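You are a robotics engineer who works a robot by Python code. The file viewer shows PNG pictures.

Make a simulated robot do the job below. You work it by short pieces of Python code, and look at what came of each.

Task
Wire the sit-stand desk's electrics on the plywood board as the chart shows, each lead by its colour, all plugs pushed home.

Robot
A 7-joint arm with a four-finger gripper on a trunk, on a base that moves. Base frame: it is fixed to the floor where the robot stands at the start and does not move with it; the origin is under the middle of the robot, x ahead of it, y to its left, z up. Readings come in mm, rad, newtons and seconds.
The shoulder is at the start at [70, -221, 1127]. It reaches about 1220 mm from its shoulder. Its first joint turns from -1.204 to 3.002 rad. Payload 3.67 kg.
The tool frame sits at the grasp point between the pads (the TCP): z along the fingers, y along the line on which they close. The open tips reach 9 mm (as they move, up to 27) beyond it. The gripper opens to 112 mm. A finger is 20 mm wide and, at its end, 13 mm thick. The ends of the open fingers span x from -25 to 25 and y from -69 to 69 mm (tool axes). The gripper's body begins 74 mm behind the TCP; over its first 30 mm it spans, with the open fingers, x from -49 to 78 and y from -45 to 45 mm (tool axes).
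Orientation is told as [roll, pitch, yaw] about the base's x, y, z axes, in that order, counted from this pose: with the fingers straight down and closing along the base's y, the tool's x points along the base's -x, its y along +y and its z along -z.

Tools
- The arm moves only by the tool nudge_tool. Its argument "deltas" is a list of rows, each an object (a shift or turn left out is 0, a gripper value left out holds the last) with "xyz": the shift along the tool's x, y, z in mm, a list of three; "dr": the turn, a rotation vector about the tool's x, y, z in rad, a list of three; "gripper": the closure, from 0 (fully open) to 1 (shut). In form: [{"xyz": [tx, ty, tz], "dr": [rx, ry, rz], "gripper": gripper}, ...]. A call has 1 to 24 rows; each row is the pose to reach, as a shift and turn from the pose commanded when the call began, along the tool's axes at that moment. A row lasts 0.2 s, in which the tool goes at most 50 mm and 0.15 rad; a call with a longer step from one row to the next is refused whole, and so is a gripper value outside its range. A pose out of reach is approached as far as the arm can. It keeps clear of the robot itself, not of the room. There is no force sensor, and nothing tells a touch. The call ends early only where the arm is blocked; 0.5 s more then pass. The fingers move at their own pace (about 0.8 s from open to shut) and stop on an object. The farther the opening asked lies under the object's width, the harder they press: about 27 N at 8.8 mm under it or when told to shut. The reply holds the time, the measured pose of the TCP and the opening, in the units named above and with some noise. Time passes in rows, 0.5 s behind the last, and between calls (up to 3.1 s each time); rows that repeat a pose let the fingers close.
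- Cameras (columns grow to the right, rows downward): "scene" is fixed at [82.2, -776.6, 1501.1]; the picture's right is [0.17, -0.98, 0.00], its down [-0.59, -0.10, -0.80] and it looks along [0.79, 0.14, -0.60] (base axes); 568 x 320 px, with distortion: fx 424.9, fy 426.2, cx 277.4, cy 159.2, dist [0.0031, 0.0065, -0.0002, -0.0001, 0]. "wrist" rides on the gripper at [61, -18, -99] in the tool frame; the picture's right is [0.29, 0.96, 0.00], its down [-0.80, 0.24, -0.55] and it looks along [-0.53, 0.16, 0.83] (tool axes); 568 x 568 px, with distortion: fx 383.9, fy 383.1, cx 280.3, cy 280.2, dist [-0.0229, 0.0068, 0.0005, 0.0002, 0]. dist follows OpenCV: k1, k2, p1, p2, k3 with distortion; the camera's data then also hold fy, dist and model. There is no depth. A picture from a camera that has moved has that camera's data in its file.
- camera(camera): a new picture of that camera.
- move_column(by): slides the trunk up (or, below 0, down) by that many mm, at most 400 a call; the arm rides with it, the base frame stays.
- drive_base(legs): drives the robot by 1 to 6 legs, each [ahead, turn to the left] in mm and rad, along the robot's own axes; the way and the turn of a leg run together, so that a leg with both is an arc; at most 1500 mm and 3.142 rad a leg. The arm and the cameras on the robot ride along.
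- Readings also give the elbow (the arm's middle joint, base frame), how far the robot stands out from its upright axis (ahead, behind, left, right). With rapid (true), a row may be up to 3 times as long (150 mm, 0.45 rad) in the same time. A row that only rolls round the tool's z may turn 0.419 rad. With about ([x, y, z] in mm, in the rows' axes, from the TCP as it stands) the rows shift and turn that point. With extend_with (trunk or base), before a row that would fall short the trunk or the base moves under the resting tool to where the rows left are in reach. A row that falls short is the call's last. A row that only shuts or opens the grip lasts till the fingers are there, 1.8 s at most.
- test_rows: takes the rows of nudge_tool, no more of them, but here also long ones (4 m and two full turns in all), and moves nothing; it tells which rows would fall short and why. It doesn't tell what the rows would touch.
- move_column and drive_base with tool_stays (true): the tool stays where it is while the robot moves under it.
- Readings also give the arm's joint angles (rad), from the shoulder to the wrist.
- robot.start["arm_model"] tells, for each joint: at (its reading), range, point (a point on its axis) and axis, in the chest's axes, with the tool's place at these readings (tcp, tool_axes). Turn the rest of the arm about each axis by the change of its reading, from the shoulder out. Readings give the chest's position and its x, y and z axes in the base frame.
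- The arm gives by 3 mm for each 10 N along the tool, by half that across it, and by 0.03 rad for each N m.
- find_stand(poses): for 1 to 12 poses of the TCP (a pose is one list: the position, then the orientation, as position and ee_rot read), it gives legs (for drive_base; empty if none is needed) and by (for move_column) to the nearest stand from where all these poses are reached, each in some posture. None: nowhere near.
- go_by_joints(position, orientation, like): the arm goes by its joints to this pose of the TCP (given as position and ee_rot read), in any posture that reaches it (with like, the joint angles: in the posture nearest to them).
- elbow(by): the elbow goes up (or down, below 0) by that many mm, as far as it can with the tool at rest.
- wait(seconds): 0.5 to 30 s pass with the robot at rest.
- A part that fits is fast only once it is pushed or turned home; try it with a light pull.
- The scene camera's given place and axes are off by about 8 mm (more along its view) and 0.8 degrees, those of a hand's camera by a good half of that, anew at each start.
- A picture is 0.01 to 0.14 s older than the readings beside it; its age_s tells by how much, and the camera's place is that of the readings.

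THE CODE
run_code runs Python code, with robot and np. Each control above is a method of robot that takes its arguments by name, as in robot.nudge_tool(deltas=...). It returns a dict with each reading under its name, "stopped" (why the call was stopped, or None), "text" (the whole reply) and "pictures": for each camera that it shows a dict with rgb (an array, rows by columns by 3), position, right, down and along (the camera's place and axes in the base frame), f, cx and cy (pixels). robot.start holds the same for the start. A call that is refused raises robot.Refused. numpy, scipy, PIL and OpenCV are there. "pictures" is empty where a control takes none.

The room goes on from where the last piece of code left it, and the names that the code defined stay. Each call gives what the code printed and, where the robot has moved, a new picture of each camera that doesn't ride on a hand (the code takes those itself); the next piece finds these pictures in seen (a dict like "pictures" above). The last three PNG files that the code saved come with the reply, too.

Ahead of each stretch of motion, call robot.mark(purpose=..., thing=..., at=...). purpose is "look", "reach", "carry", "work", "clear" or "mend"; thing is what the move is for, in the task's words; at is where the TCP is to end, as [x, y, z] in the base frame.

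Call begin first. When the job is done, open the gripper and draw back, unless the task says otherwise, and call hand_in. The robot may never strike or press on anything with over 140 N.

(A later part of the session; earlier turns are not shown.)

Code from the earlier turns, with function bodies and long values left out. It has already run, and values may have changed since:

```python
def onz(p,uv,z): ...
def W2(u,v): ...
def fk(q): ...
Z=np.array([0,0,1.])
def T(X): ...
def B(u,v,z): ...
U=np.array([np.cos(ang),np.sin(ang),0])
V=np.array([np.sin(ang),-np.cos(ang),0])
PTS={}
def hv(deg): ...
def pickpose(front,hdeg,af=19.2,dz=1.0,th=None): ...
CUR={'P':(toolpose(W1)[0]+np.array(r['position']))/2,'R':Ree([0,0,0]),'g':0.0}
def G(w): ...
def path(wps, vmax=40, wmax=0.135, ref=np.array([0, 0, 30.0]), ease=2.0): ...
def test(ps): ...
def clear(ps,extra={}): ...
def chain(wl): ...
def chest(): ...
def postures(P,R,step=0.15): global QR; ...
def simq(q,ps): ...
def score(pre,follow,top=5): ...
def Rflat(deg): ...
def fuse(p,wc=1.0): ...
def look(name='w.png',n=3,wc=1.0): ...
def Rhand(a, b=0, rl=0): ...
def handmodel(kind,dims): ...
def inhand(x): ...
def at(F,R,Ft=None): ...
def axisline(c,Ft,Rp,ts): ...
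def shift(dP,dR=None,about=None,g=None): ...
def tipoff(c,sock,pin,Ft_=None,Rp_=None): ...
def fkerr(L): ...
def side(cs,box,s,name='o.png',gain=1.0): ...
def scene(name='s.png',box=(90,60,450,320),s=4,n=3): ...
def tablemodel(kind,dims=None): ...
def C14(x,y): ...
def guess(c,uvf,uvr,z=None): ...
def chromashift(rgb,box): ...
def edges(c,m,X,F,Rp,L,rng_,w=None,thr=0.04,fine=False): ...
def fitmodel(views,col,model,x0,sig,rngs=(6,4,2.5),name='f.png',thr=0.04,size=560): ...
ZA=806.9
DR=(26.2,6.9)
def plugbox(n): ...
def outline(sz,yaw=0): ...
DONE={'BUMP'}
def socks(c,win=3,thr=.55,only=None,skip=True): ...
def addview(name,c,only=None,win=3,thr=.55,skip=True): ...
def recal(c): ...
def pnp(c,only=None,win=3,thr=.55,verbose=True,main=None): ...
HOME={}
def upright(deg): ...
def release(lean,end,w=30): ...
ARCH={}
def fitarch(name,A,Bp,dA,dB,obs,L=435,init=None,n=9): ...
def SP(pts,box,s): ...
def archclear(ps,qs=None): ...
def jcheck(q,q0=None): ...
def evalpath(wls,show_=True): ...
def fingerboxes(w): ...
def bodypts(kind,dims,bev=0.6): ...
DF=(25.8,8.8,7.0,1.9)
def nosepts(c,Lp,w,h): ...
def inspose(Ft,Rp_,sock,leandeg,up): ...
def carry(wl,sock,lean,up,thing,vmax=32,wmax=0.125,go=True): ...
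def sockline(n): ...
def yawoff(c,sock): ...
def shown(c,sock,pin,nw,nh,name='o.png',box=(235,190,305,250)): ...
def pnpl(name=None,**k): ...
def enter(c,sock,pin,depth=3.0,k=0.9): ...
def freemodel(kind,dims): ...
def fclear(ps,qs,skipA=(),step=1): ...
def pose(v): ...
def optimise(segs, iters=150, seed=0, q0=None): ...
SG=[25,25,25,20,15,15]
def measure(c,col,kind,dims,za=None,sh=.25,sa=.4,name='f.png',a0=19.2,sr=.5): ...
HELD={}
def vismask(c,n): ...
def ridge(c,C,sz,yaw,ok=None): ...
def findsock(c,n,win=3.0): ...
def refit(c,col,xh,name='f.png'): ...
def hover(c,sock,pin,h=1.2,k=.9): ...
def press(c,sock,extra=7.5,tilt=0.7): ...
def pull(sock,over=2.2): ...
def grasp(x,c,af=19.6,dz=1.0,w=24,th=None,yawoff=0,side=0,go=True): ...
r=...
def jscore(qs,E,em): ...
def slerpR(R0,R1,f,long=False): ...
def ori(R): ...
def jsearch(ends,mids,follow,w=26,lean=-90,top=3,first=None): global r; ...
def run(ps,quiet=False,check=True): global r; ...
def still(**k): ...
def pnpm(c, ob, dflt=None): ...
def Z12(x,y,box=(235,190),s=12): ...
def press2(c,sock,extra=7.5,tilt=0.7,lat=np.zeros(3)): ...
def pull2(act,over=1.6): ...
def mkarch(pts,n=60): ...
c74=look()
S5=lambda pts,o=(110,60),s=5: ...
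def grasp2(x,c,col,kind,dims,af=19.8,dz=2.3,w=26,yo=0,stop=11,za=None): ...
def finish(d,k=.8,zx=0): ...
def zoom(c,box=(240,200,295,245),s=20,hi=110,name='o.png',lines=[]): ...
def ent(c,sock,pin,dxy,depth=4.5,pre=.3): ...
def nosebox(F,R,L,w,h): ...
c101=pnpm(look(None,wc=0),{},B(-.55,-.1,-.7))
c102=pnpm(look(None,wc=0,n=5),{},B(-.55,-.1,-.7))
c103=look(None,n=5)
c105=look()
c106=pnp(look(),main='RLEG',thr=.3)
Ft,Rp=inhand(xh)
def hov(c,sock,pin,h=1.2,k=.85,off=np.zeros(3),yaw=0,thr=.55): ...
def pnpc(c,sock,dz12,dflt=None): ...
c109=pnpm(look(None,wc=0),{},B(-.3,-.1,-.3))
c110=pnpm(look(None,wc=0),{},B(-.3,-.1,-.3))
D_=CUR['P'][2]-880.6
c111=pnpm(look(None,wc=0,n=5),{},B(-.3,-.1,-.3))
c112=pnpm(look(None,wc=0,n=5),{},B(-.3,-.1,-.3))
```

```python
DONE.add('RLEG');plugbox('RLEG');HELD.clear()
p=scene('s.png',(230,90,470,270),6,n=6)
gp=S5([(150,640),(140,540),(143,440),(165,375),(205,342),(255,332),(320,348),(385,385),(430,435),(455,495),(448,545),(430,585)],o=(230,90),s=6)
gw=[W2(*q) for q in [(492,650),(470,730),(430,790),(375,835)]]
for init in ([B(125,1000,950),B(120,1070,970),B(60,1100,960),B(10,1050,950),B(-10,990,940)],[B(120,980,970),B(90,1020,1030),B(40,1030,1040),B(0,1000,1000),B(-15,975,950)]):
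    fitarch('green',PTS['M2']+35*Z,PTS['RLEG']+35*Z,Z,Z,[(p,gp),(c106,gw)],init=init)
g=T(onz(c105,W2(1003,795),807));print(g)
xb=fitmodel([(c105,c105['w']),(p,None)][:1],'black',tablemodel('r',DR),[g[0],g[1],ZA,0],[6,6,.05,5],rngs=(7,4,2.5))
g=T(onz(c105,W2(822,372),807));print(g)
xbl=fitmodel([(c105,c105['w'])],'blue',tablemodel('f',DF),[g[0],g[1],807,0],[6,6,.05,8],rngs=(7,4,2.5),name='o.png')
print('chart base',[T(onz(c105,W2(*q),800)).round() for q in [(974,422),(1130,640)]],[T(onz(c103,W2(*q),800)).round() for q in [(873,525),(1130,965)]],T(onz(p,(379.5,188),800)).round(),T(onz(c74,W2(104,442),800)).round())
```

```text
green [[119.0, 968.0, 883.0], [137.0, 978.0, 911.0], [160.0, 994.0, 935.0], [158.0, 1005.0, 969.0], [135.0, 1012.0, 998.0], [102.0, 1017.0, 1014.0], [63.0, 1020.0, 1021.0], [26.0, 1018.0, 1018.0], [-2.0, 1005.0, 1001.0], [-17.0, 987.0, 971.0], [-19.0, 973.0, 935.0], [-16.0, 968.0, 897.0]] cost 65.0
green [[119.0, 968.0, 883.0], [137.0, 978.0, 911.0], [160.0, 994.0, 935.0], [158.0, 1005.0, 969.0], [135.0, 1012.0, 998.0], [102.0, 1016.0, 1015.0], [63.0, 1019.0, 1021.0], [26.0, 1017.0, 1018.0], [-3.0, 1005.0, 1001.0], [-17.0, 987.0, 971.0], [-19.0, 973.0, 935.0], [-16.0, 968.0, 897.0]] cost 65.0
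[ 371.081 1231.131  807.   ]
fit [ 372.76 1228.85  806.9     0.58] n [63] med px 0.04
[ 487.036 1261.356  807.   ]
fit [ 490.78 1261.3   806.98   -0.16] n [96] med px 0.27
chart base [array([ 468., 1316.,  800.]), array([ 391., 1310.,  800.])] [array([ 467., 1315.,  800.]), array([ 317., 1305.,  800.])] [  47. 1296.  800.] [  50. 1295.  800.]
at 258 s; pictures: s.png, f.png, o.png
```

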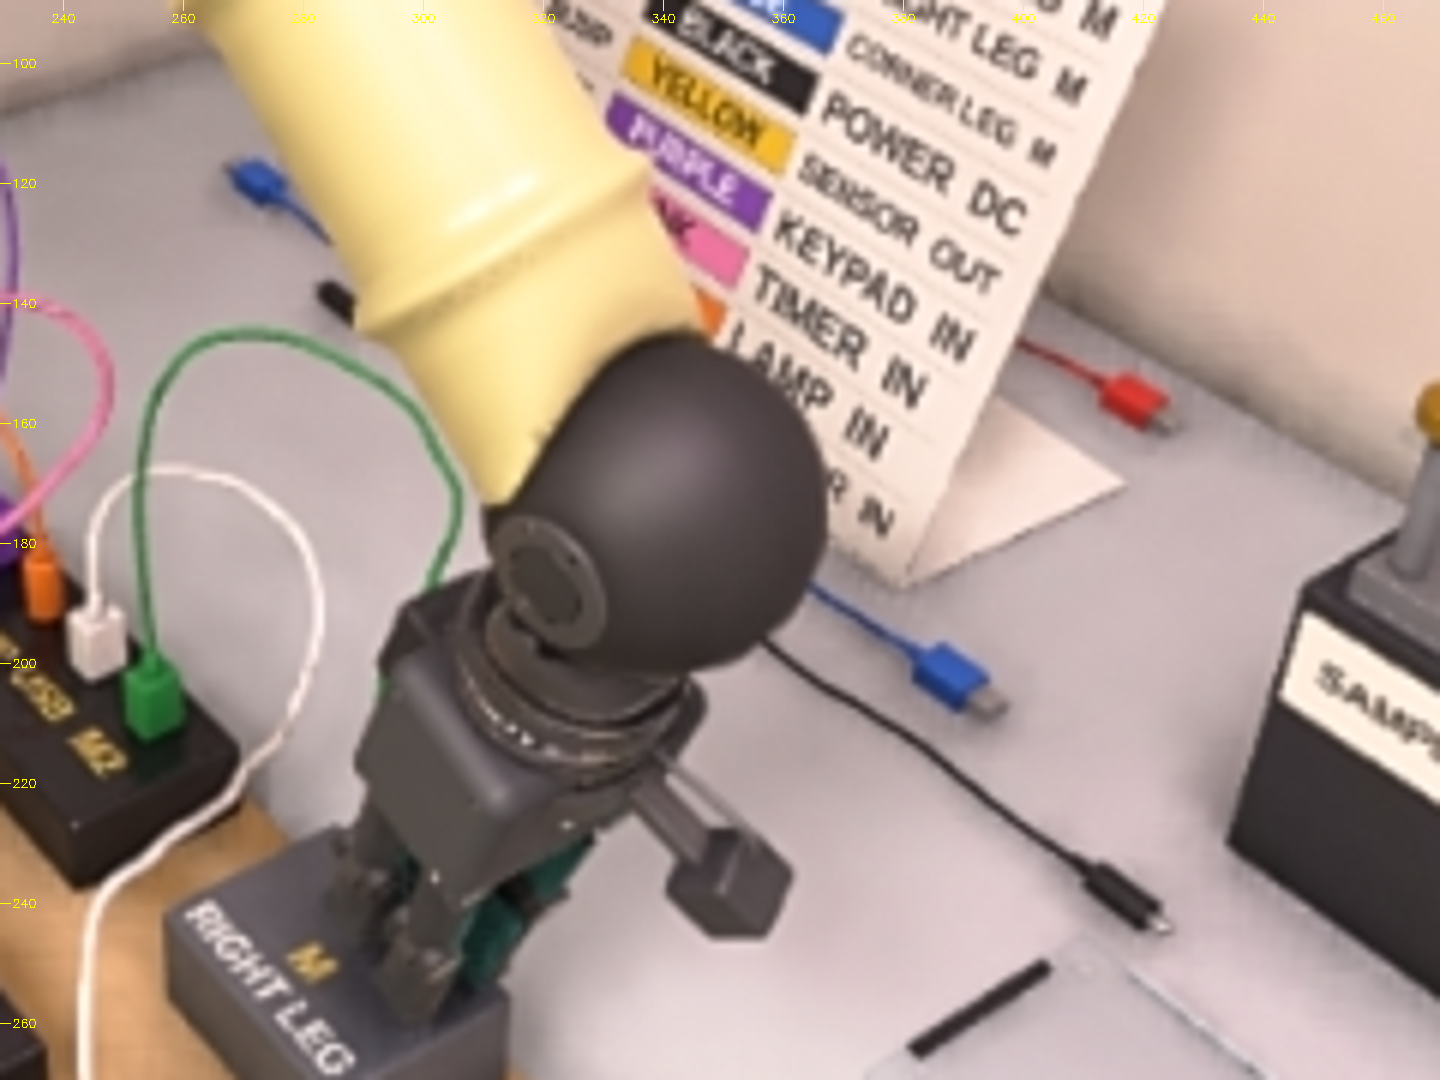

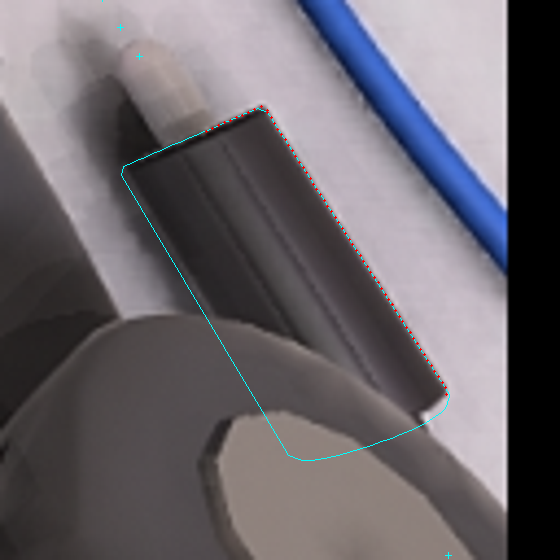

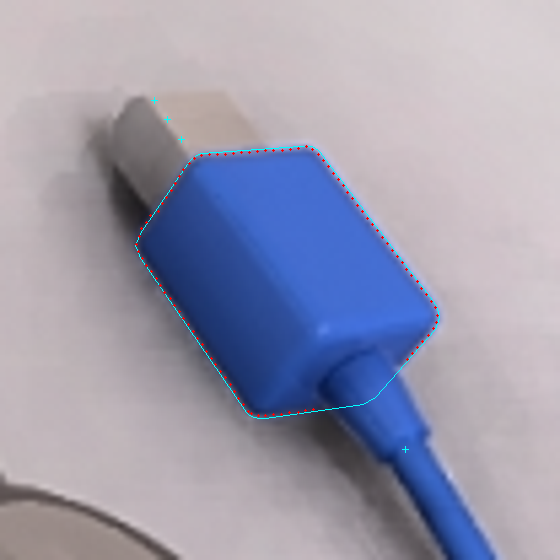

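```python
ARCH['green']=mkarch([[119,968,883],[130,978,920],[140,1010,960],[115,1045,990],[60,1055,1000],[10,1030,990],[-14,990,960],[-16,968,897]])
Fr,Rr=inhand([19.6,5,-.5,21,0,0])
PgL,RgL=pickpose(B(372.8,1228.9,0),0.6,af=19.6,dz=.8)
PiD,RiD=inspose(Fr,Rr,PTS['DC'],0,15)
PgR,RgR=pickpose(B(-20,1200,0),160,af=19.6,dz=.8)
PiP,RiP=inspose(Fr,Rr,PTS['POWER'],-90,15)
S2=[(PgL,RgL)]
S3=[(PgL+45*Z,RgL),pose([350,1170,890,0,14,0]),pose([325,1070,882,0,-20,0]),(PiD+20*Z+10*V,RiD),(PiD,RiD)]
S4=[(PiD+14*Z+18*U,RiD),pose([335,1060,945,15,-10,0]),pose([190,1170,985,90,10,0]),pose([40,1190,930,150,48,0]),(PgR+55*Z,RgR)]
S5_=[(PgR,RgR)]
S6=[(PgR+45*Z,RgR),pose([60,1185,930,148,40,0]),pose([280,1170,990,85,0,0]),pose([470,1080,1010,10,-5,0]),pose([500,920,990,-50,-12,0]),(PiP+38*Z+10*U,RiP),(PiP,RiP)]
qq=score((PgL+55*Z,RgL),[S2,S3,S4,S5_,S6],top=8)
sv=dict(CUR)
for q in qq[:2]:
    CUR['P'],CUR['R']=PgL+55*Z,RgL
    for S in (S2,S3,S4,S5_,S6):
        ps=path(S);qs,E,em=simq(q,ps);q=qs[-1];CUR['P'],CUR['R'],_=ps[-1];print(q.round(2),[float(a) for a in jscore(qs,E,em)[1]],round(em,3));clear(ps);archclear(ps,qs)
    CUR.update(sv);print()
```

```text
-1.19 [ 0.69  1.04  2.29  0.96  2.61  0.91 -1.67] mg 0.15 j6 0.85 dq 0.17 elbow u -200..64 zmin 1090 end [ 1.34  0.95  1.36  2.08  0.92  1.46 -1.1 ]
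-1.27 [ 0.8   1.08  2.06  0.96  2.79  0.88 -1.75] mg 0.05 j6 0.80 dq 0.18 elbow u -196..72 zmin 1115 end [ 1.52  0.92  1.14  2.08  0.96  1.36 -1.03]
-1.68 [ 0.6   0.99  2.5   0.96  2.43  0.95 -1.59] mg 0.06 j6 0.90 dq 0.16 elbow u -202..65 zmin 1066 end [ 1.2   0.96  1.53  2.08  0.87  1.53 -1.15]
-3.18 [ 1.54  0.98  0.6   0.96 -2.37  0.97 -2.27] mg 0.00 j6 0.02 dq 0.21 elbow u -8..466 zmin 1035 end [ 2.14 -0.24 -0.14  2.08 -2.86 -0.17 -2.48]
-3.2 [ 1.46  1.03  0.8   0.96 -2.54  0.92 -2.2 ] mg 0.00 j6 0.02 dq 0.21 elbow u -33..466 zmin 1035 end [ 2.14 -0.24 -0.14  2.08 -2.86 -0.17 -2.48]
-3.21 [ 1.6   0.92  0.42  0.96 -2.21  1.02 -2.32] mg 0.00 j6 0.02 dq 0.22 elbow u 18..467 zmin 1031 end [ 2.14 -0.24 -0.14  2.08 -2.86 -0.17 -2.48]
-3.21 [ 1.36  1.07  1.03  0.96 -2.72  0.89 -2.12] mg 0.00 j6 0.02 dq 0.24 elbow u -55..466 zmin 1035 end [ 2.14 -0.24 -0.14  2.08 -2.86 -0.17 -2.48]
-3.47 [ 1.63  0.86  0.26  0.96 -2.06  1.08 -2.37] mg 0.01 j6 0.02 dq 0.22 elbow u 44..488 zmin 1026 end [ 2.14 -0.24 -0.14  2.08 -2.85 -0.17 -2.49]
[ 0.67  0.96  2.3   0.84  2.62  0.95 -1.75] [0.24, 0.92, 0.07, -92.0, -69.0, 1090.0] 0.0
rows 3 clear {'table': (0.8, 2), 'chart': (31.1, 2)}
arches {'white': (39, 2, 'forearm'), 'green': (-52, 1, 'forearm')}
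[ 1.31  1.02  1.5   1.67  1.36  1.66 -0.1 ] [0.24, 0.85, 0.17, -110.0, -3.0, 1095.0] 0.0
rows 18 clear {'table': (10.5, 0), 'ctl': (17.1, 17), 'pBUMP': (27.9, 17), 'chart': (34.7, 0)}
arches {'yellow': (-10, 17, 'body'), 'purple': (-2, 16, 'body'), 'green': (-53, 0, 'forearm')}
[1.14 1.17 1.44 1.33 0.62 1.86 2.34] [0.15, 1.37, 0.14, -200.0, -20.0, 1222.0] 0.0
rows 28 clear {'ctl': (22.2, 0), 'pBUMP': (36.4, 0)}
arches {'yellow': (-15, 2, 'fingers'), 'purple': (8, 0, 'body'), 'pink': (40, 27, 'forearm'), 'green': (-11, 27, 'forearm')}
[1.08 1.11 1.43 1.24 0.63 1.79 2.39] [0.17, 1.79, 0.05, -105.0, -87.0, 1195.0] 0.0
rows 3 clear {'table': (0.8, 2)}
arches {'pink': (22, 2, 'forearm'), 'white': (9, 2, 'forearm'), 'green': (-47, 2, 'forearm')}
[ 1.34  0.95  1.36  2.08  0.92  1.46 -1.1 ] [0.17, 1.46, 0.14, -184.0, 64.0, 1200.0] 0.0
rows 41 clear {'table': (10.7, 0), 'corner': (34.6, 40), 'power': (14.3, 40), 'wallL': (29.4, 29)}
arches {'pink': (25, 0, 'forearm'), 'white': (16, 0, 'forearm'), 'green': (-41, 0, 'forearm')}

[ 0.77  1.    2.07  0.84  2.81  0.92 -1.83] [0.05, 0.89, 0.07, -92.0, -69.0, 1115.0] 0.0
rows 3 clear {'table': (0.8, 2), 'chart': (31.1, 2)}
arches {'green': (-50, 2, 'forearm')}
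[ 1.5   1.    1.23  1.67  1.46  1.54 -0.08] [0.05, 0.8, 0.18, -106.0, 10.0, 1120.0] 0.0
rows 18 clear {'table': (10.5, 0), 'ctl': (17.1, 17), 'pBUMP': (27.9, 17), 'chart': (34.7, 0)}
arches {'yellow': (-10, 17, 'body'), 'purple': (-2, 16, 'body'), 'green': (-43, 0, 'forearm')}
[1.35 1.14 1.12 1.33 0.75 1.79 2.42] [0.21, 1.32, 0.15, -196.0, -4.0, 1256.0] 0.0
rows 28 clear {'ctl': (22.2, 0), 'pBUMP': (36.4, 0)}
arches {'yellow': (-15, 2, 'fingers'), 'purple': (8, 0, 'body'), 'green': (-2, 27, 'forearm')}
[1.27 1.08 1.12 1.24 0.78 1.73 2.46] [0.23, 1.73, 0.05, -85.0, -64.0, 1228.0] 0.0
rows 3 clear {'table': (0.8, 2)}
arches {'pink': (25, 2, 'forearm'), 'white': (17, 2, 'forearm'), 'green': (-35, 2, 'forearm')}
[ 1.52  0.92  1.14  2.08  0.96  1.36 -1.03] [0.23, 1.36, 0.14, -177.0, 72.0, 1234.0] 0.0
rows 41 clear {'table': (10.7, 0), 'corner': (34.6, 40), 'power': (14.3, 40), 'wallL': (29.4, 29)}
arches {'pink': (29, 0, 'forearm'), 'white': (23, 0, 'forearm'), 'green': (-30, 0, 'forearm')}
at 258 s; pictures: none, as the robot has not moved
```

```python
def score2(pre,follow,top=6,skip=(),step=.2):
    sv=dict(CUR);CUR['P'],CUR['R']=pre[0],pre[1];ps=chain(follow);CUR.update(sv);res=[]
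    for q in postures(pre[0],pre[1],step):
        qs,E,em=simq(q,ps);sc,i=jscore(qs,E,em)
        if sc<-3:continue
        c,Rb=chest();C=np.vstack([a for n,a in ARCH.items() if n not in skip]);m=1e9
        for qq in qs[::2]:
            pj=fk(qq)[2];a=c+Rb@pj[3];b=c+Rb@pj[5];tt=np.clip((C-a)@(b-a)/((b-a)@(b-a)),0,1);m=min(m,np.linalg.norm(a+tt[:,None]*(b-a)-C,axis=1).min()-50)
        res.append((sc-max(0,15-m)/30,q,[float(a) for a in i],round(m),qs[-1]))
    res.sort(key=lambda x:-x[0])
    for x in res[:top]:print(round(x[0],2),x[1].round(2),x[2],'arch',x[3],'end',x[4].round(2))
    return res
print('L pick + DC');rL=score2((PgL+55*Z,RgL),[S2,S3],top=10)
PiP,RiP=inspose(Fr,Rr,PTS['POWER'],-100,15)
S6=[(PgR+45*Z,RgR),pose([60,1185,930,148,40,0]),pose([280,1170,990,85,0,0]),pose([470,1080,1010,0,-5,0]),pose([500,920,990,-60,-12,0]),(PiP+38*Z+10*U,RiP),(PiP,RiP)]
print('R pick + POWER');rR=score2((PgR+55*Z,RgR),[S5_,S6],top=10)
```

```text
L pick + DC
0.83 [ 1.47  1.02  0.79  0.96  0.61 -0.93  0.94] [0.39, 0.59, 0.14, -32.0, 405.0, 1226.0] arch 3 end [ 2.02 -0.01 -0.34  1.67  0.02 -0.59  2.17]
0.61 [ 1.33  1.08  1.09  0.96  0.37 -0.88  1.04] [0.47, 0.62, 0.16, -60.0, 328.0, 1203.0] arch -7 end [ 2.07  0.18 -0.15  1.67 -0.46 -0.64  2.53]
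0.0 [ 1.57  0.95  0.53  0.96  0.84 -0.99  0.85] [0.27, 0.61, 0.12, 2.0, 449.0, 1243.0] arch 12 end [ 1.97 -0.13 -0.46  1.67  0.33 -0.61  1.93]
-0.41 [ 1.14  1.1   1.43  0.96  0.12 -0.86  1.16] [0.05, 0.69, 0.19, -83.0, 165.0, 1174.0] arch -20 end [ 2.04  0.57  0.25  1.67 -1.12 -0.94  2.95]
-0.65 [ 1.62  0.87  0.3   0.96 -2.1   1.07 -2.36] [0.18, 0.66, 0.11, 37.0, 480.0, 1255.0] arch 18 end [ 1.92 -0.22 -0.57  1.67 -2.59  0.66 -1.38]
-0.65 [ 1.62  0.87  0.3   0.96  1.04 -1.07  0.78] [0.18, 0.66, 0.11, 37.0, 480.0, 1255.0] arch 18 end [ 1.92 -0.22 -0.57  1.67  0.55 -0.66  1.77]
-0.81 [ 1.57  0.95  0.53  0.96 -2.31  0.99 -2.29] [0.01, 0.61, 0.12, 2.0, 449.0, 1243.0] arch 11 end [ 1.97 -0.13 -0.46  1.67 -2.81  0.61 -1.21]
-1.13 [ 1.47  1.02  0.79  0.96 -2.53  0.93 -2.2 ] [0.0, 0.61, 0.18, -32.0, 447.0, 1226.0] arch 3 end [ 1.97 -0.13 -0.46  1.67 -2.83  0.61 -1.2 ]
-1.49 [ 1.65  0.79  0.1   0.96 -1.9   1.15 -2.4 ] [0.11, 0.72, 0.11, 74.0, 504.0, 1261.0] arch 23 end [ 1.86 -0.29 -0.67  1.67 -2.41  0.72 -1.5 ]
-1.49 [ 1.65  0.79  0.1   0.96  1.24 -1.15  0.74] [0.11, 0.72, 0.11, 74.0, 504.0, 1261.0] arch 23 end [ 1.86 -0.29 -0.67  1.67  0.73 -0.72  1.64]
R pick + POWER
1.35 [ 1.74  0.38 -0.39  1.33  1.89  0.94  2.63] [0.36, 0.64, 0.18, -1.0, 259.0, 1320.0] arch 29 end [ 2.01  0.6   0.46  2.11  1.02  0.86 -0.85]
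1.35 [1.81 0.73 0.06 1.33 1.41 1.33 2.67] [0.32, 0.96, 0.18, -64.0, 121.0, 1332.0] arch 22 end [ 1.95  0.7   0.57  2.11  1.01  0.96 -0.93]
1.35 [ 1.68  0.27 -0.54  1.33  2.08  0.83  2.57] [0.39, 0.53, 0.17, 11.0, 305.0, 1300.0] arch 16 end [ 2.03  0.57  0.43  2.11  1.02  0.84 -0.83]
1.35 [ 1.78  0.49 -0.25  1.33  1.72  1.07  2.67] [0.32, 0.76, 0.18, -16.0, 210.0, 1333.0] arch 39 end [ 2.    0.63  0.49  2.11  1.02  0.89 -0.88]
1.35 [ 1.81  0.61 -0.1   1.33  1.56  1.2   2.68] [0.31, 0.88, 0.18, -35.0, 162.0, 1336.0] arch 31 end [ 1.97  0.66  0.52  2.11  1.02  0.92 -0.9 ]
1.26 [1.79 0.84 0.23 1.33 1.26 1.45 2.64] [0.35, 1.01, 0.17, -104.0, 111.0, 1320.0] arch 12 end [ 1.91  0.74  0.63  2.11  1.    1.01 -0.97]
0.93 [ 1.62  0.17 -0.68  1.33  2.31  0.72  2.46] [0.39, 0.43, 0.16, 25.0, 345.0, 1272.0] arch 2 end [ 2.05  0.54  0.39  2.11  1.02  0.8  -0.8 ]
0.88 [1.72 0.95 0.44 1.33 1.11 1.57 2.59] [0.39, 1.08, 0.17, -139.0, 98.0, 1300.0] arch 1 end [ 1.84  0.8   0.72  2.11  0.99  1.08 -1.02]
0.45 [1.6  1.05 0.7  1.33 0.96 1.68 2.52] [0.35, 1.17, 0.16, -162.0, 82.0, 1273.0] arch -12 end [ 1.74  0.87  0.86  2.11  0.97  1.17 -1.08]
0.43 [ 1.53  0.09 -0.83  1.33  2.59  0.64  2.3 ] [0.26, 0.36, 0.17, 46.0, 376.0, 1237.0] arch -13 end [ 2.07  0.49  0.34  2.11  1.02  0.75 -0.76]
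at 258 s; pictures: none, as the robot has not moved
```

```python
P0,R0=CUR['P'].copy()-1.5*Z,CUR['R'].copy()
best=[]
for sd,vs in enumerate([[[-50,1060,975,200,-8,0],[110,1180,985,275,5,0],[280,1215,935,345,45,0]],[[-50,1060,975,200,10,20],[110,1180,985,275,25,15],[280,1215,935,345,55,0]],[[-50,1060,975,200,-20,-10],[110,1180,985,275,-10,-20],[280,1215,935,345,35,-10]]]):
    segs=[dict(start=[(P0+28*Z+18*hv(180),R0,G(22))],via=[(v,SG) for v in vs],end=[(PgL+55*Z,RgL)],trim=(4,3)),dict(via=[],end=S2,trim=(9,9)),dict(via=[],end=S3,trim=(99,0))]
    best.append(optimise(segs,iters=150,seed=sd));evalpath(best[-1][1][:2])
```

```text
score -2.18 [[-131.0, 1003.0, 954.0, 165.0, 20.0, 27.0], [74.0, 1183.0, 944.0, 292.0, 5.0, 17.0], [286.0, 1233.0, 993.0, 421.0, 24.0, -2.0]]
   rows,mg,j6,dq,elbow u,u,z,(box,arch) [54.0, 0.36, 0.04, 0.19, -87.0, 310.0, 1268.0, (57, 28)]
   rows,mg,j6,dq,elbow u,u,z,(box,arch) [4.0, 0.8, 0.92, 0.05, -33.0, -8.0, 1225.0, None]
   rows,mg,j6,dq,elbow u,u,z,(box,arch) [18.0, 0.4, 0.59, 0.14, -33.0, 401.0, 1232.0, None]
rows 57 clear {'table': (0.8, 56), 'rleg': (11.6, 0), 'pRLEG': (-3.7, 0), 'chart': (31.1, 56)}
arches {'white': (44, 0, 'fingers'), 'green': (-2, 56, 'forearm')}
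margins [0.66 0.61 1.45 0.36 1.22 0.86 0.75] j6min 0.05 dq 0.19 err 0.000 elbow u -87.0 310.0 zmin 1225.0 end [ 1.33  0.96  0.84  0.84  0.66 -0.98  0.9 ]
score -0.41 [[-54.0, 1052.0, 957.0, 159.0, -14.0, 40.0], [125.0, 1208.0, 979.0, 283.0, 6.0, 25.0], [268.0, 1239.0, 940.0, 339.0, 35.0, -21.0]]
   rows,mg,j6,dq,elbow u,u,z,(box,arch) [41.0, 0.51, 0.1, 0.25, -76.0, 213.0, 1276.0, (55, 26)]
   rows,mg,j6,dq,elbow u,u,z,(box,arch) [4.0, 0.8, 0.94, 0.05, -23.0, 1.0, 1231.0, None]
   rows,mg,j6,dq,elbow u,u,z,(box,arch) [18.0, 0.35, 0.59, 0.13, -23.0, 418.0, 1239.0, None]
rows 44 clear {'table': (0.8, 43), 'rleg': (11.2, 0), 'pRLEG': (-3.3, 0), 'chart': (31.1, 43)}
arches {'white': (44, 0, 'fingers'), 'green': (1, 43, 'forearm')}
margins [0.6  0.74 1.52 0.51 1.23 0.81 1.93] j6min 0.11 dq 0.25 err 0.000 elbow u -76.0 213.0 zmin 1231.0 end [ 1.36  0.94  0.76  0.84  0.73 -1.    0.88]
score -0.05 [[-92.0, 1078.0, 951.0, 180.0, 5.0, 41.0], [123.0, 1189.0, 991.0, 270.0, -19.0, -6.0], [258.0, 1175.0, 909.0, 335.0, 23.0, -13.0]]
   rows,mg,j6,dq,elbow u,u,z,(box,arch) [38.0, 0.42, 0.07, 0.2, -85.0, 269.0, 1262.0, (56, 46)]
   rows,mg,j6,dq,elbow u,u,z,(box,arch) [4.0, 0.8, 0.91, 0.05, -39.0, -14.0, 1220.0, None]
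   rows,mg,j6,dq,elbow u,u,z,(box,arch) [18.0, 0.43, 0.59, 0.14, -40.0, 388.0, 1228.0, None]
rows 41 clear {'table': (0.8, 40), 'rleg': (11.5, 0), 'pRLEG': (-3.5, 0), 'chart': (31.1, 40)}
arches {'white': (44, 0, 'fingers'), 'green': (-4, 40, 'forearm')}
margins [0.42 0.69 1.52 0.45 1.23 0.86 1.72] j6min 0.07 dq 0.20 err 0.000 elbow u -85.0 271.0 zmin 1220.0 end [ 1.31  0.97  0.9   0.84  0.61 -0.97  0.92]
at 258 s; pictures: none, as the robot has not moved
```

```python
def release2(lean,end,w=26,down=5.5):
    P0,R0=CUR['P'].copy()-down*Z,CUR['R'].copy();L=hv(lean)
    ps=[(P0,R0,CUR['g']),(P0+2*Z,R0,G(w))]
    sv=dict(CUR);CUR['P']=P0+2*Z;CUR['g']=G(w)
    ps+=path([(P0+32*Z+18*L,R0)]+end,vmax=35);CUR.update(sv)
    return ps
ps=release2(180,best[2][1][0][1:],w=24,down=6.5)
qs,E,em=simq(np.array(r['joint angles']),ps);js=jscore(qs,E,em);print(js,len(ps),qs[-1].round(2));clear(ps[4:]);archclear(ps[4:],qs[4:])
t=test(ps)
if js[1][0]>.2 and js[1][2]<.3 and 'every row' in t['text']:
    robot.mark(purpose='reach',thing='black lead, first plug',at=[float(a) for a in PgL.round()])
    run(ps)
    still();c113=look()
    p=scene('s.png',(110,80,360,320),5,n=6)
```

```text
(np.float64(0.9838636820162445), (np.float64(0.42), np.float64(0.06), np.float64(0.2), np.float64(-86.0), np.float64(267.0), np.float64(1262.0))) 40 [ 1.43  1.04  0.87  0.96  0.55 -0.91  0.96]
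rows 36 clear {'pRLEG': (28.8, 0)}
arches {'green': (27, 0, 'fingers')}
every row is in reach
t 262.5 n 20 uvz [  72.9 1157.8 1026.7] err [4.9 3.4 2.4] [-4. -4.  5.] w 24.2 q [ 2.54  0.73 -0.46  1.73 -1.   -0.24  0.51] elb [ -19.  802. 1618.] 
t 267.1 n 20 uvz [ 339.6 1230.7  892.4] err [2.7 2.2 3.6] [1. 2. 5.] w 24.2 q [ 1.48  1.04  0.82  0.98  0.56 -0.9   0.96] elb [ -37.  887. 1274.] 
still 2 6.4
at 267 s; pictures: scene, w.png, s.png
```

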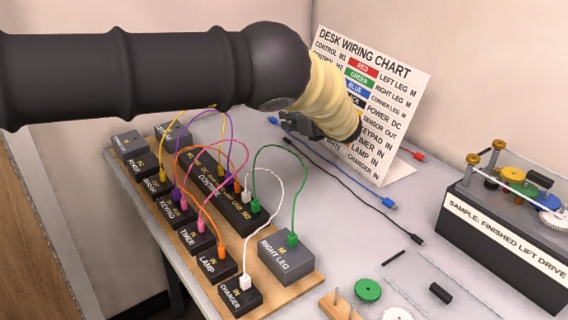

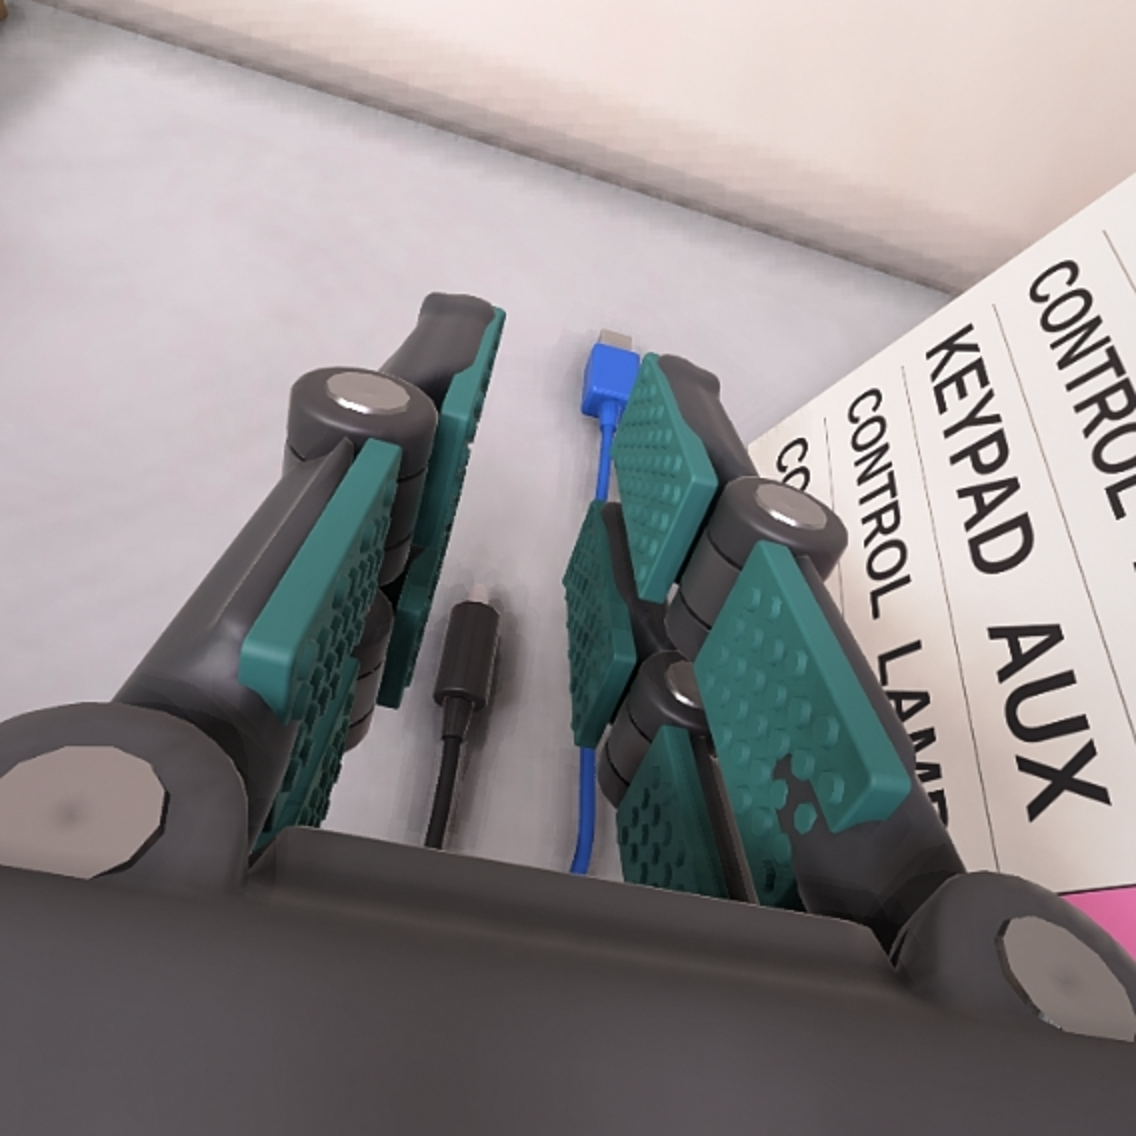

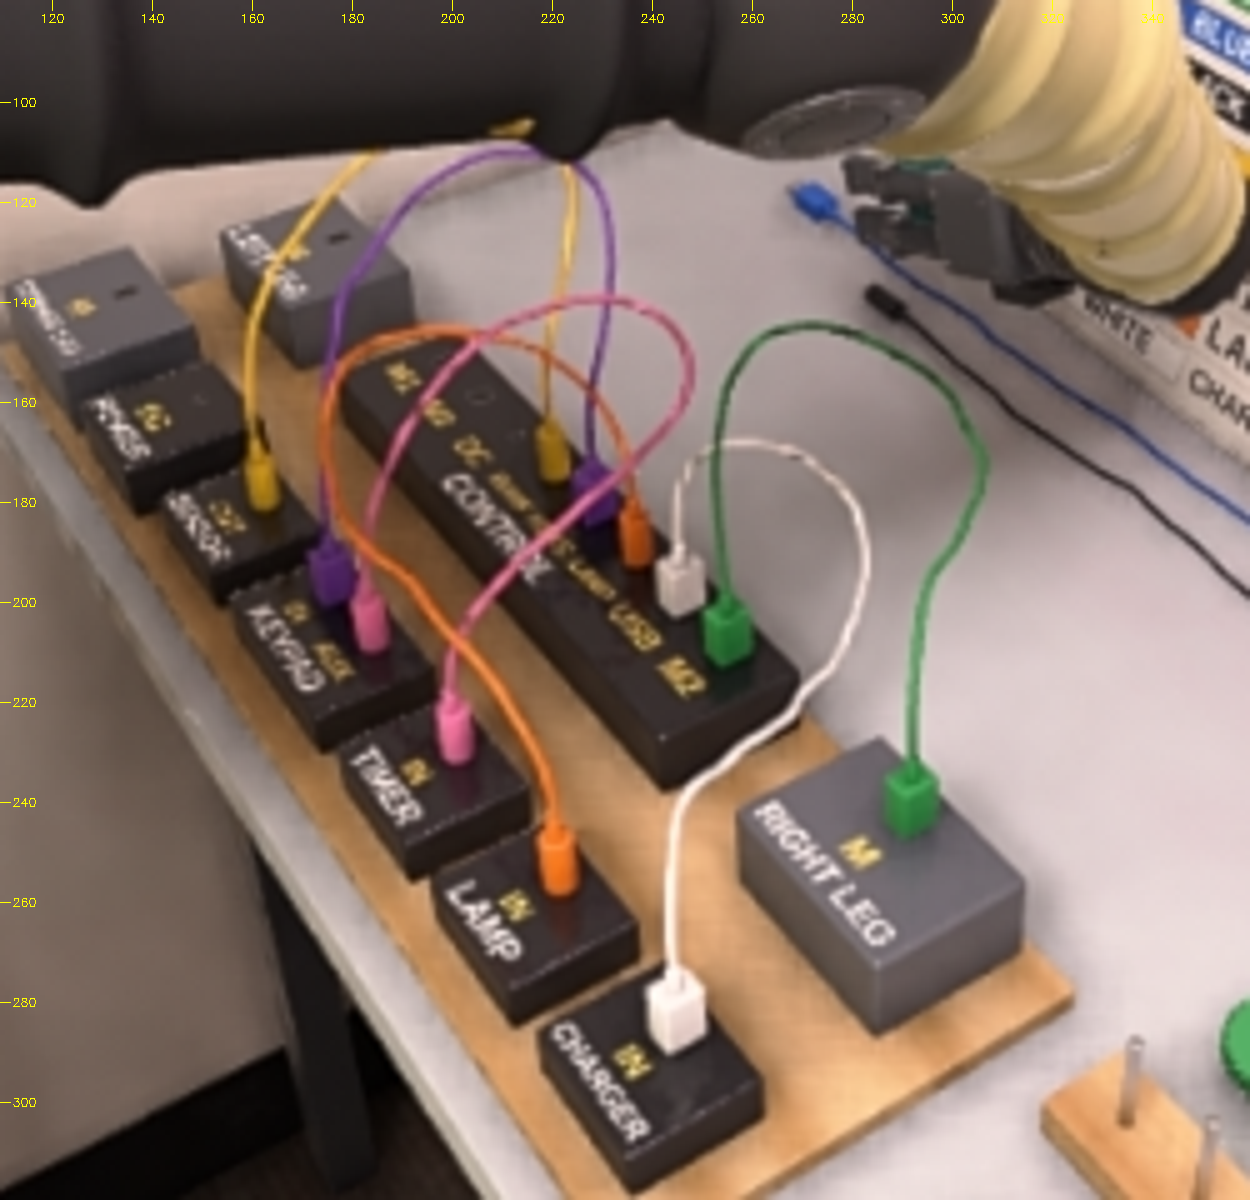

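```python
c113=look(None,n=5)
g=guess(c113,(476,614),(459,700));print(np.round(g,1))
x=fitmodel([(c113,None)],'black',tablemodel('r',DR),[g[0],g[1],ZA,g[3]],[6,6,.05,8],rngs=(7,4,2.5),name='s.png')
if abs(x[0]-g[0])<4 and abs(x[1]-g[1])<3 and abs(x[3]-g[3])<5:
    c114,x2,d=grasp2(x,c113,'black','r',DR,af=19.7,dz=.8,w=22,stop=12.5)
```

```text
[ 373.5 1229.8  806.5    0.7]
fit [ 373.33 1229.82  806.89    0.27] n [84] med px 0.21
rows 5 clear {'table': (13.3, 4), 'chart': (34.8, 4)}
t 268.6 n 5 uvz [ 338.2 1231.6  848. ] err [1.9 2.6 1.7] [ 3. -0. -0.] w 22.4 q [ 1.36  0.98  0.85  0.87  0.62 -0.96  0.92] elb [ -13.  885. 1236.] 
still 0 2.8
fit [ 372.88 1230.02  806.88    0.17] n [90] med px 0.37
left to go [ -0.46  -0.49 -13.7 ]
at 269 s; pictures: scene, s.png, f.png
```

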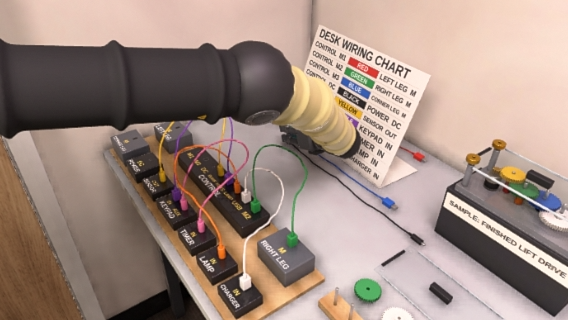

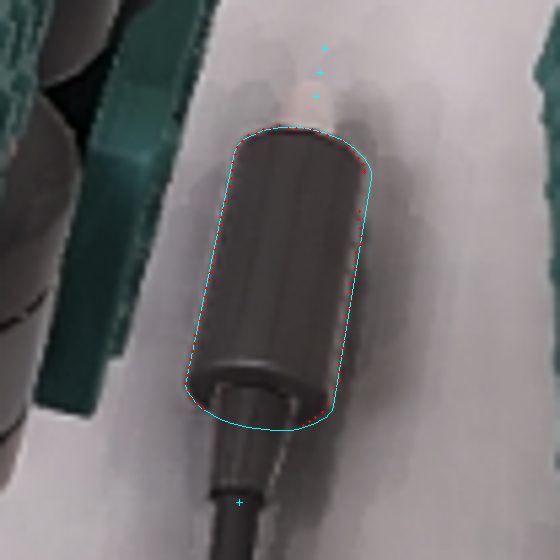

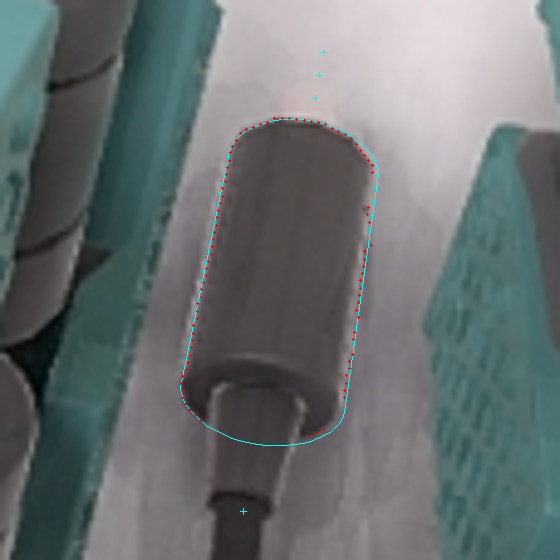

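```python
finish(d,zx=-.2)
still();c115=look(n=5); HELD.update(kind='r',dims=DR,nose=(9.5,2.75,2.75)); xh=measure(c115,'black','r',DR); Ft,Rp=inhand(xh)
wl=[shift(45*Z-8*V)[:2],pose([350,1170,890,0,14,0]),pose([322,1075,880,0,-20,0])]
ps=carry(wl,'DC',0,15,'black plug',go=False)
```

```text
t 270.0 n 4 uvz [ 338.2 1231.9  835. ] err [2.2 3.4 2.2] [ 3. -0. -1.] w 14.0 q [ 1.32  0.96  0.86  0.82  0.64 -0.99  0.92] elb [  -6.  882. 1222.] 
still 2 3.7
prior h,a 5.43 20.99
fit [18.56  5.39 -1.13 20.99 -0.13  0.01] n [55] med px 0.19
rows 18 clear {'ctl': (16.0, 17), 'pBUMP': (27.5, 17)}
arches {'yellow': (-11, 19, 'body'), 'purple': (0, 18, 'body'), 'green': (1, 0, 'forearm')}
margins [0.91 0.4  1.71 0.81 2.23 1.03 0.8 ] j6min 0.59 dq 0.13 err 0.000 elbow u -43.0 399.0 end [ 2.02  0.01 -0.32  1.67 -0.03 -0.59  2.21]
at 270 s; pictures: scene, w.png, f.png
```

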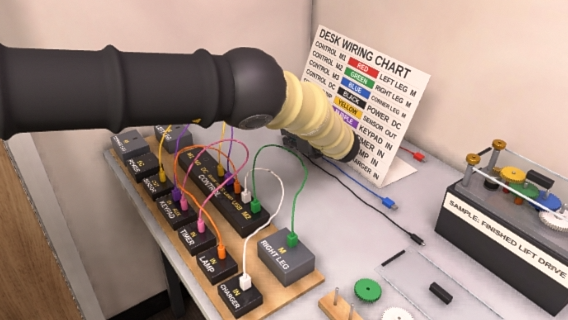

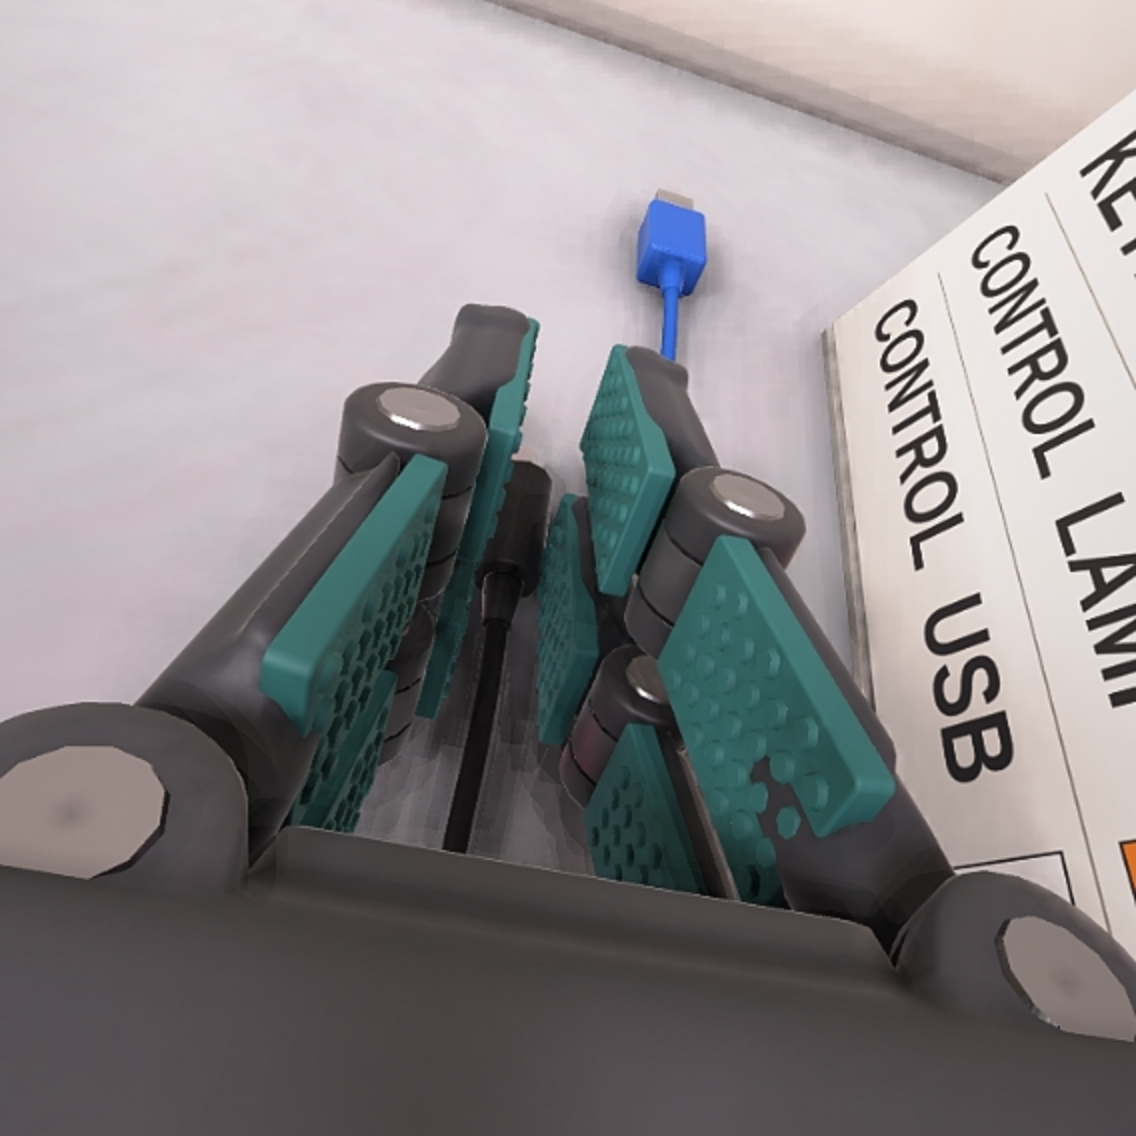

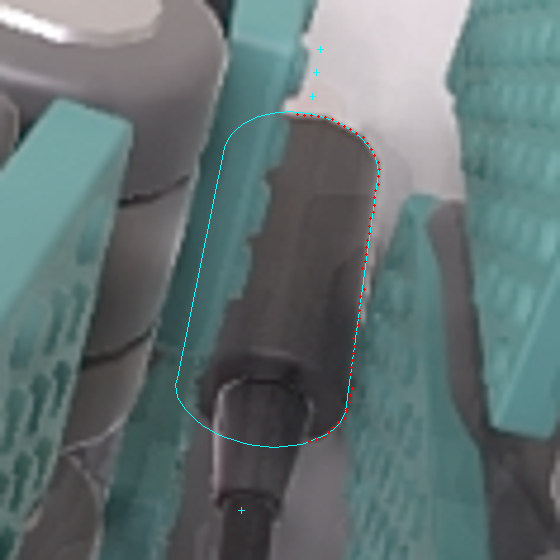

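```python
xh=xh+[.3,0,.4,0,-.5,0];Ft,Rp=inhand(xh)
ps=carry(wl,'DC',0,15,'black lead, first plug to CONTROL DC')
still();c116=pnp(look(n=5),main='DC')
tipoff(c116,'DC',9.5)
shown(c116,'DC',9.5,2.75,2.75)
side([c115,c116],(225,200,305,330),7,gain=1.8,name='f.png')
```

```text
rows 18 clear {'ctl': (16.3, 17), 'pBUMP': (27.5, 17)}
arches {'yellow': (-9, 19, 'body'), 'purple': (0, 18, 'body'), 'green': (1, 0, 'forearm')}
margins [0.91 0.4  1.71 0.81 2.23 1.03 0.79] j6min 0.58 dq 0.13 err 0.000 elbow u -43.0 401.0 end [ 2.02 -0.   -0.32  1.68 -0.03 -0.58  2.21]
t 275.2 n 21 uvz [347.8 971.8 898.5] err [1.3 2.9 0.9] [2. 3. 8.] w 14.0 q [ 2.02  0.01 -0.31  1.67 -0.05 -0.58  2.22] elb [ 398.  733. 1525.] 
still 2 4.6
pnp shift [ 0.85  1.95 -0.03] [-0.2 -0.  -0.7] {'M1': [0.1, 0.2], 'M3': [0.3, -0.6], 'DC': [-0.0, 0.0]}
tip [2.2  3.09 5.96] axis [ 0.003 -0.001 -1.   ]
at 275 s; pictures: scene, w.png, o.png, f.png
```

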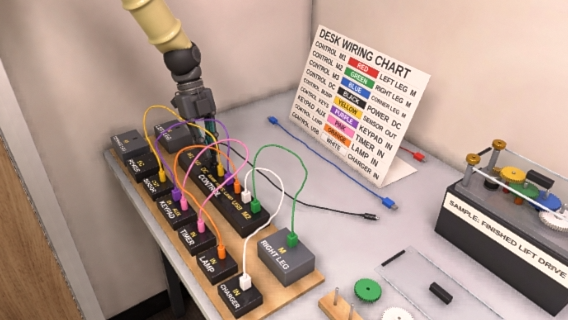

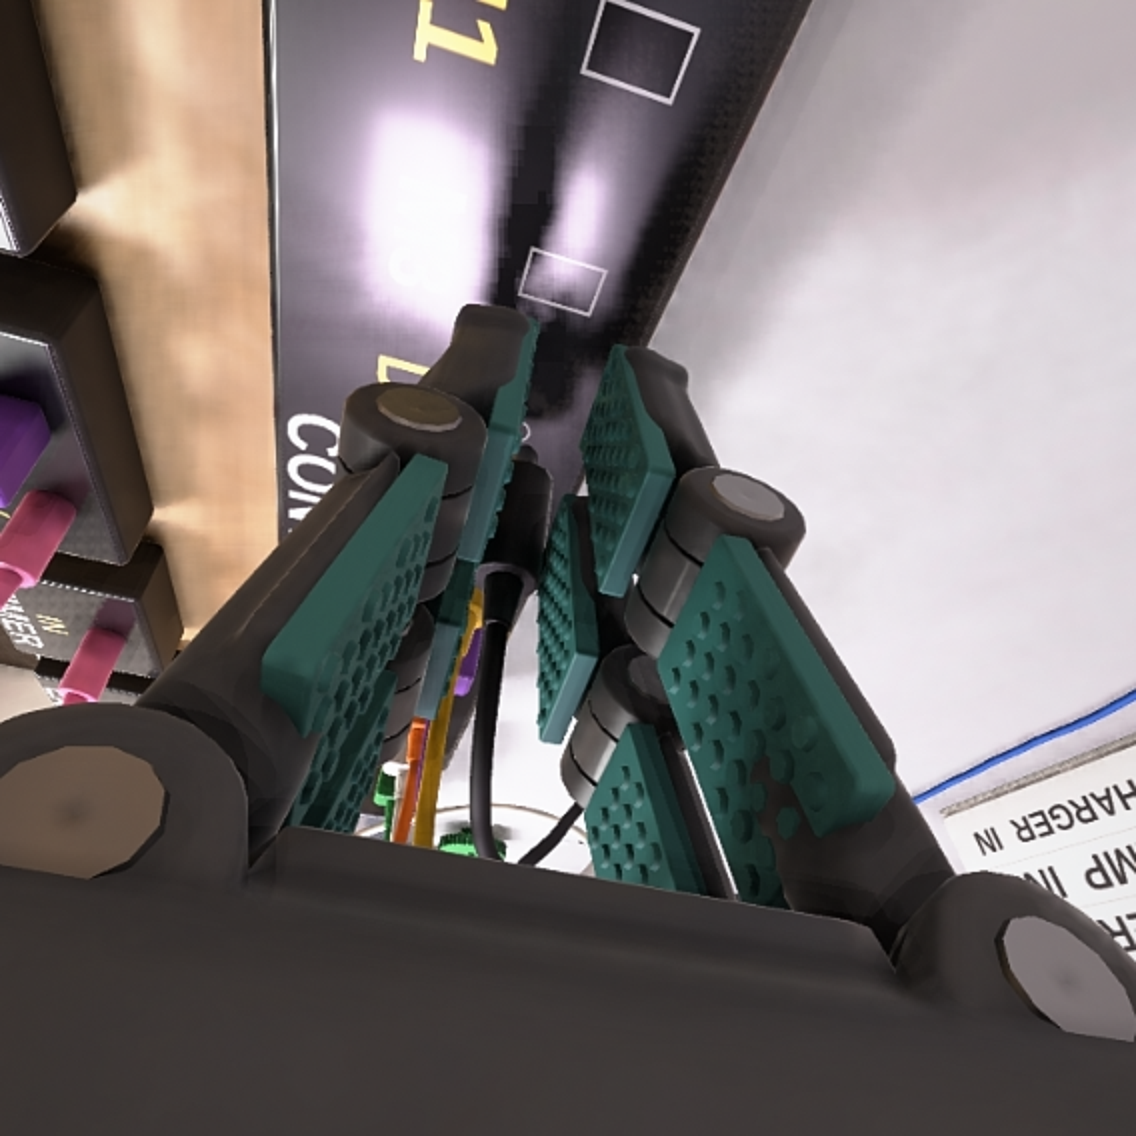

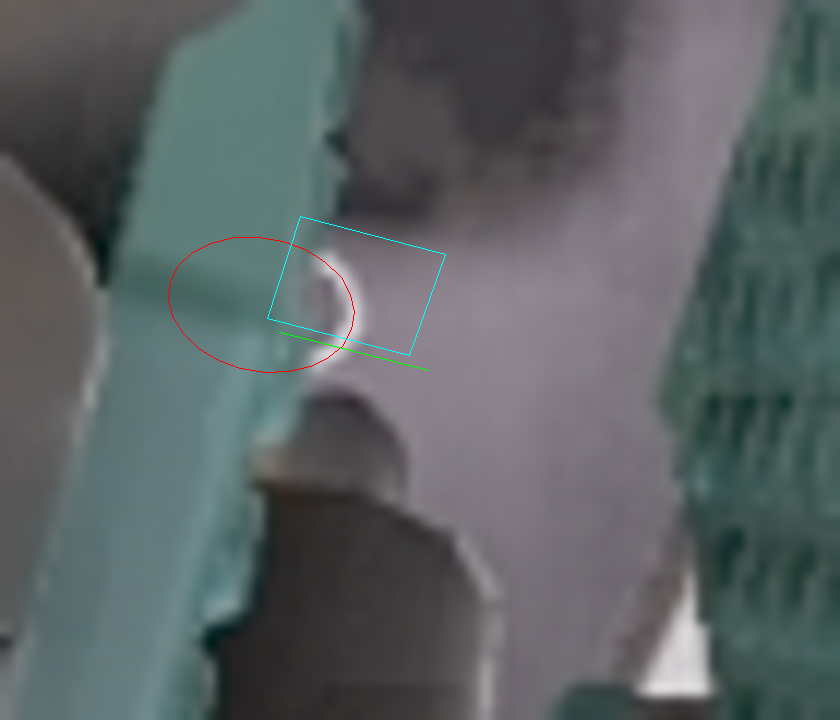

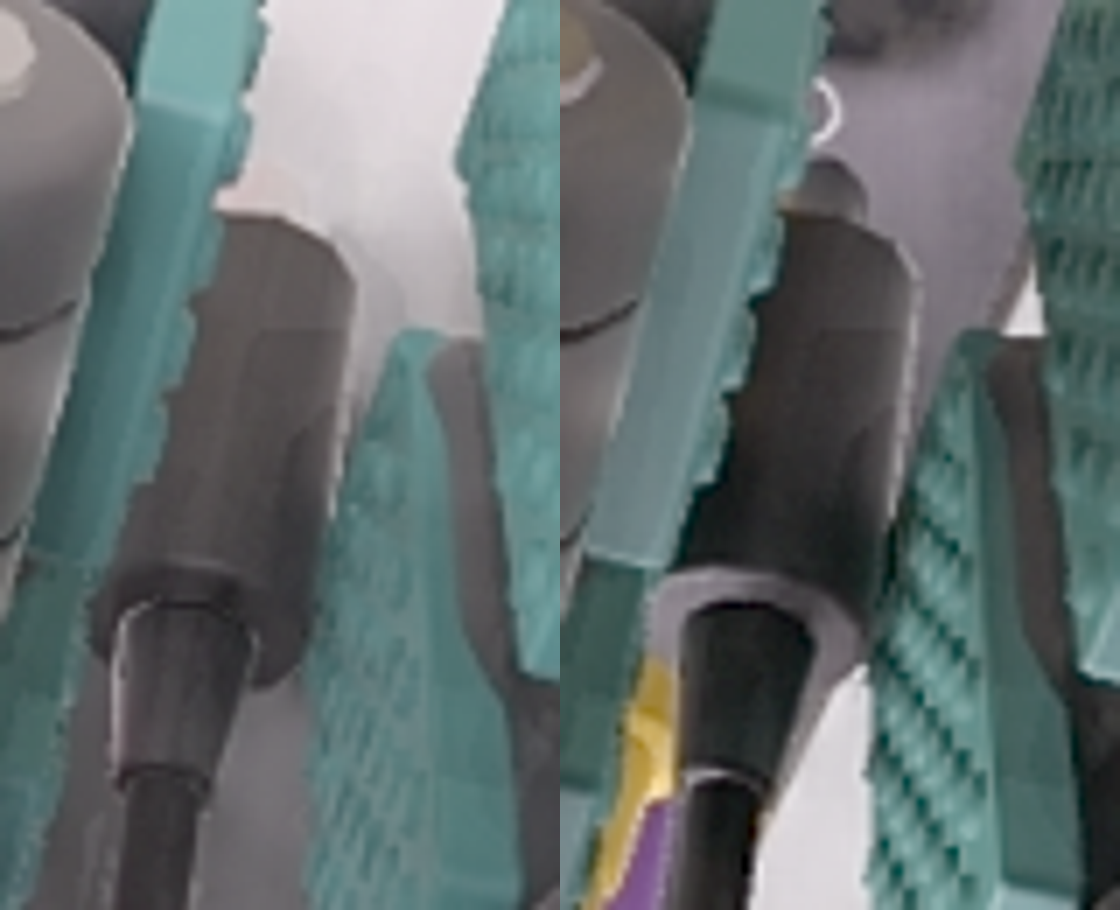

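```python
xh=xh+[0,0,.2,0,0,0];Ft,Rp=inhand(xh)
robot.mark(purpose='work',thing='black plug into CONTROL DC',at=[float(a) for a in inspose(Ft,Rp,PTS['DC'],0,0)[0].round()])
c117,X=hov(c116,'DC',9.5,h=1.6,k=.88)
shown(c117,'DC',9.5,2.75,2.75)
```

```text
tip [2.2  3.29 5.96] axis [ 0.003 -0.001 -1.   ]
t 276.2 n 2 uvz [344.4 968.4 894.8] err [-0.1  2.4  1.5] [2. 5. 8.] w 14.0 q [ 2.02  0.01 -0.31  1.68 -0.05 -0.56  2.22] elb [ 398.  734. 1519.] 
still 0 6.6
pnp shift [-0.02  1.48  0.23] [-0.2 -0.2  0. ] {'M1': [0.0, 0.1], 'M3': [0.1, -0.9], 'DC': [0.0, 0.0]}
tip [-1.38 -0.37  2.16] axis [ 0.004 -0.002 -1.   ]
at 276 s; pictures: scene, o.png
```

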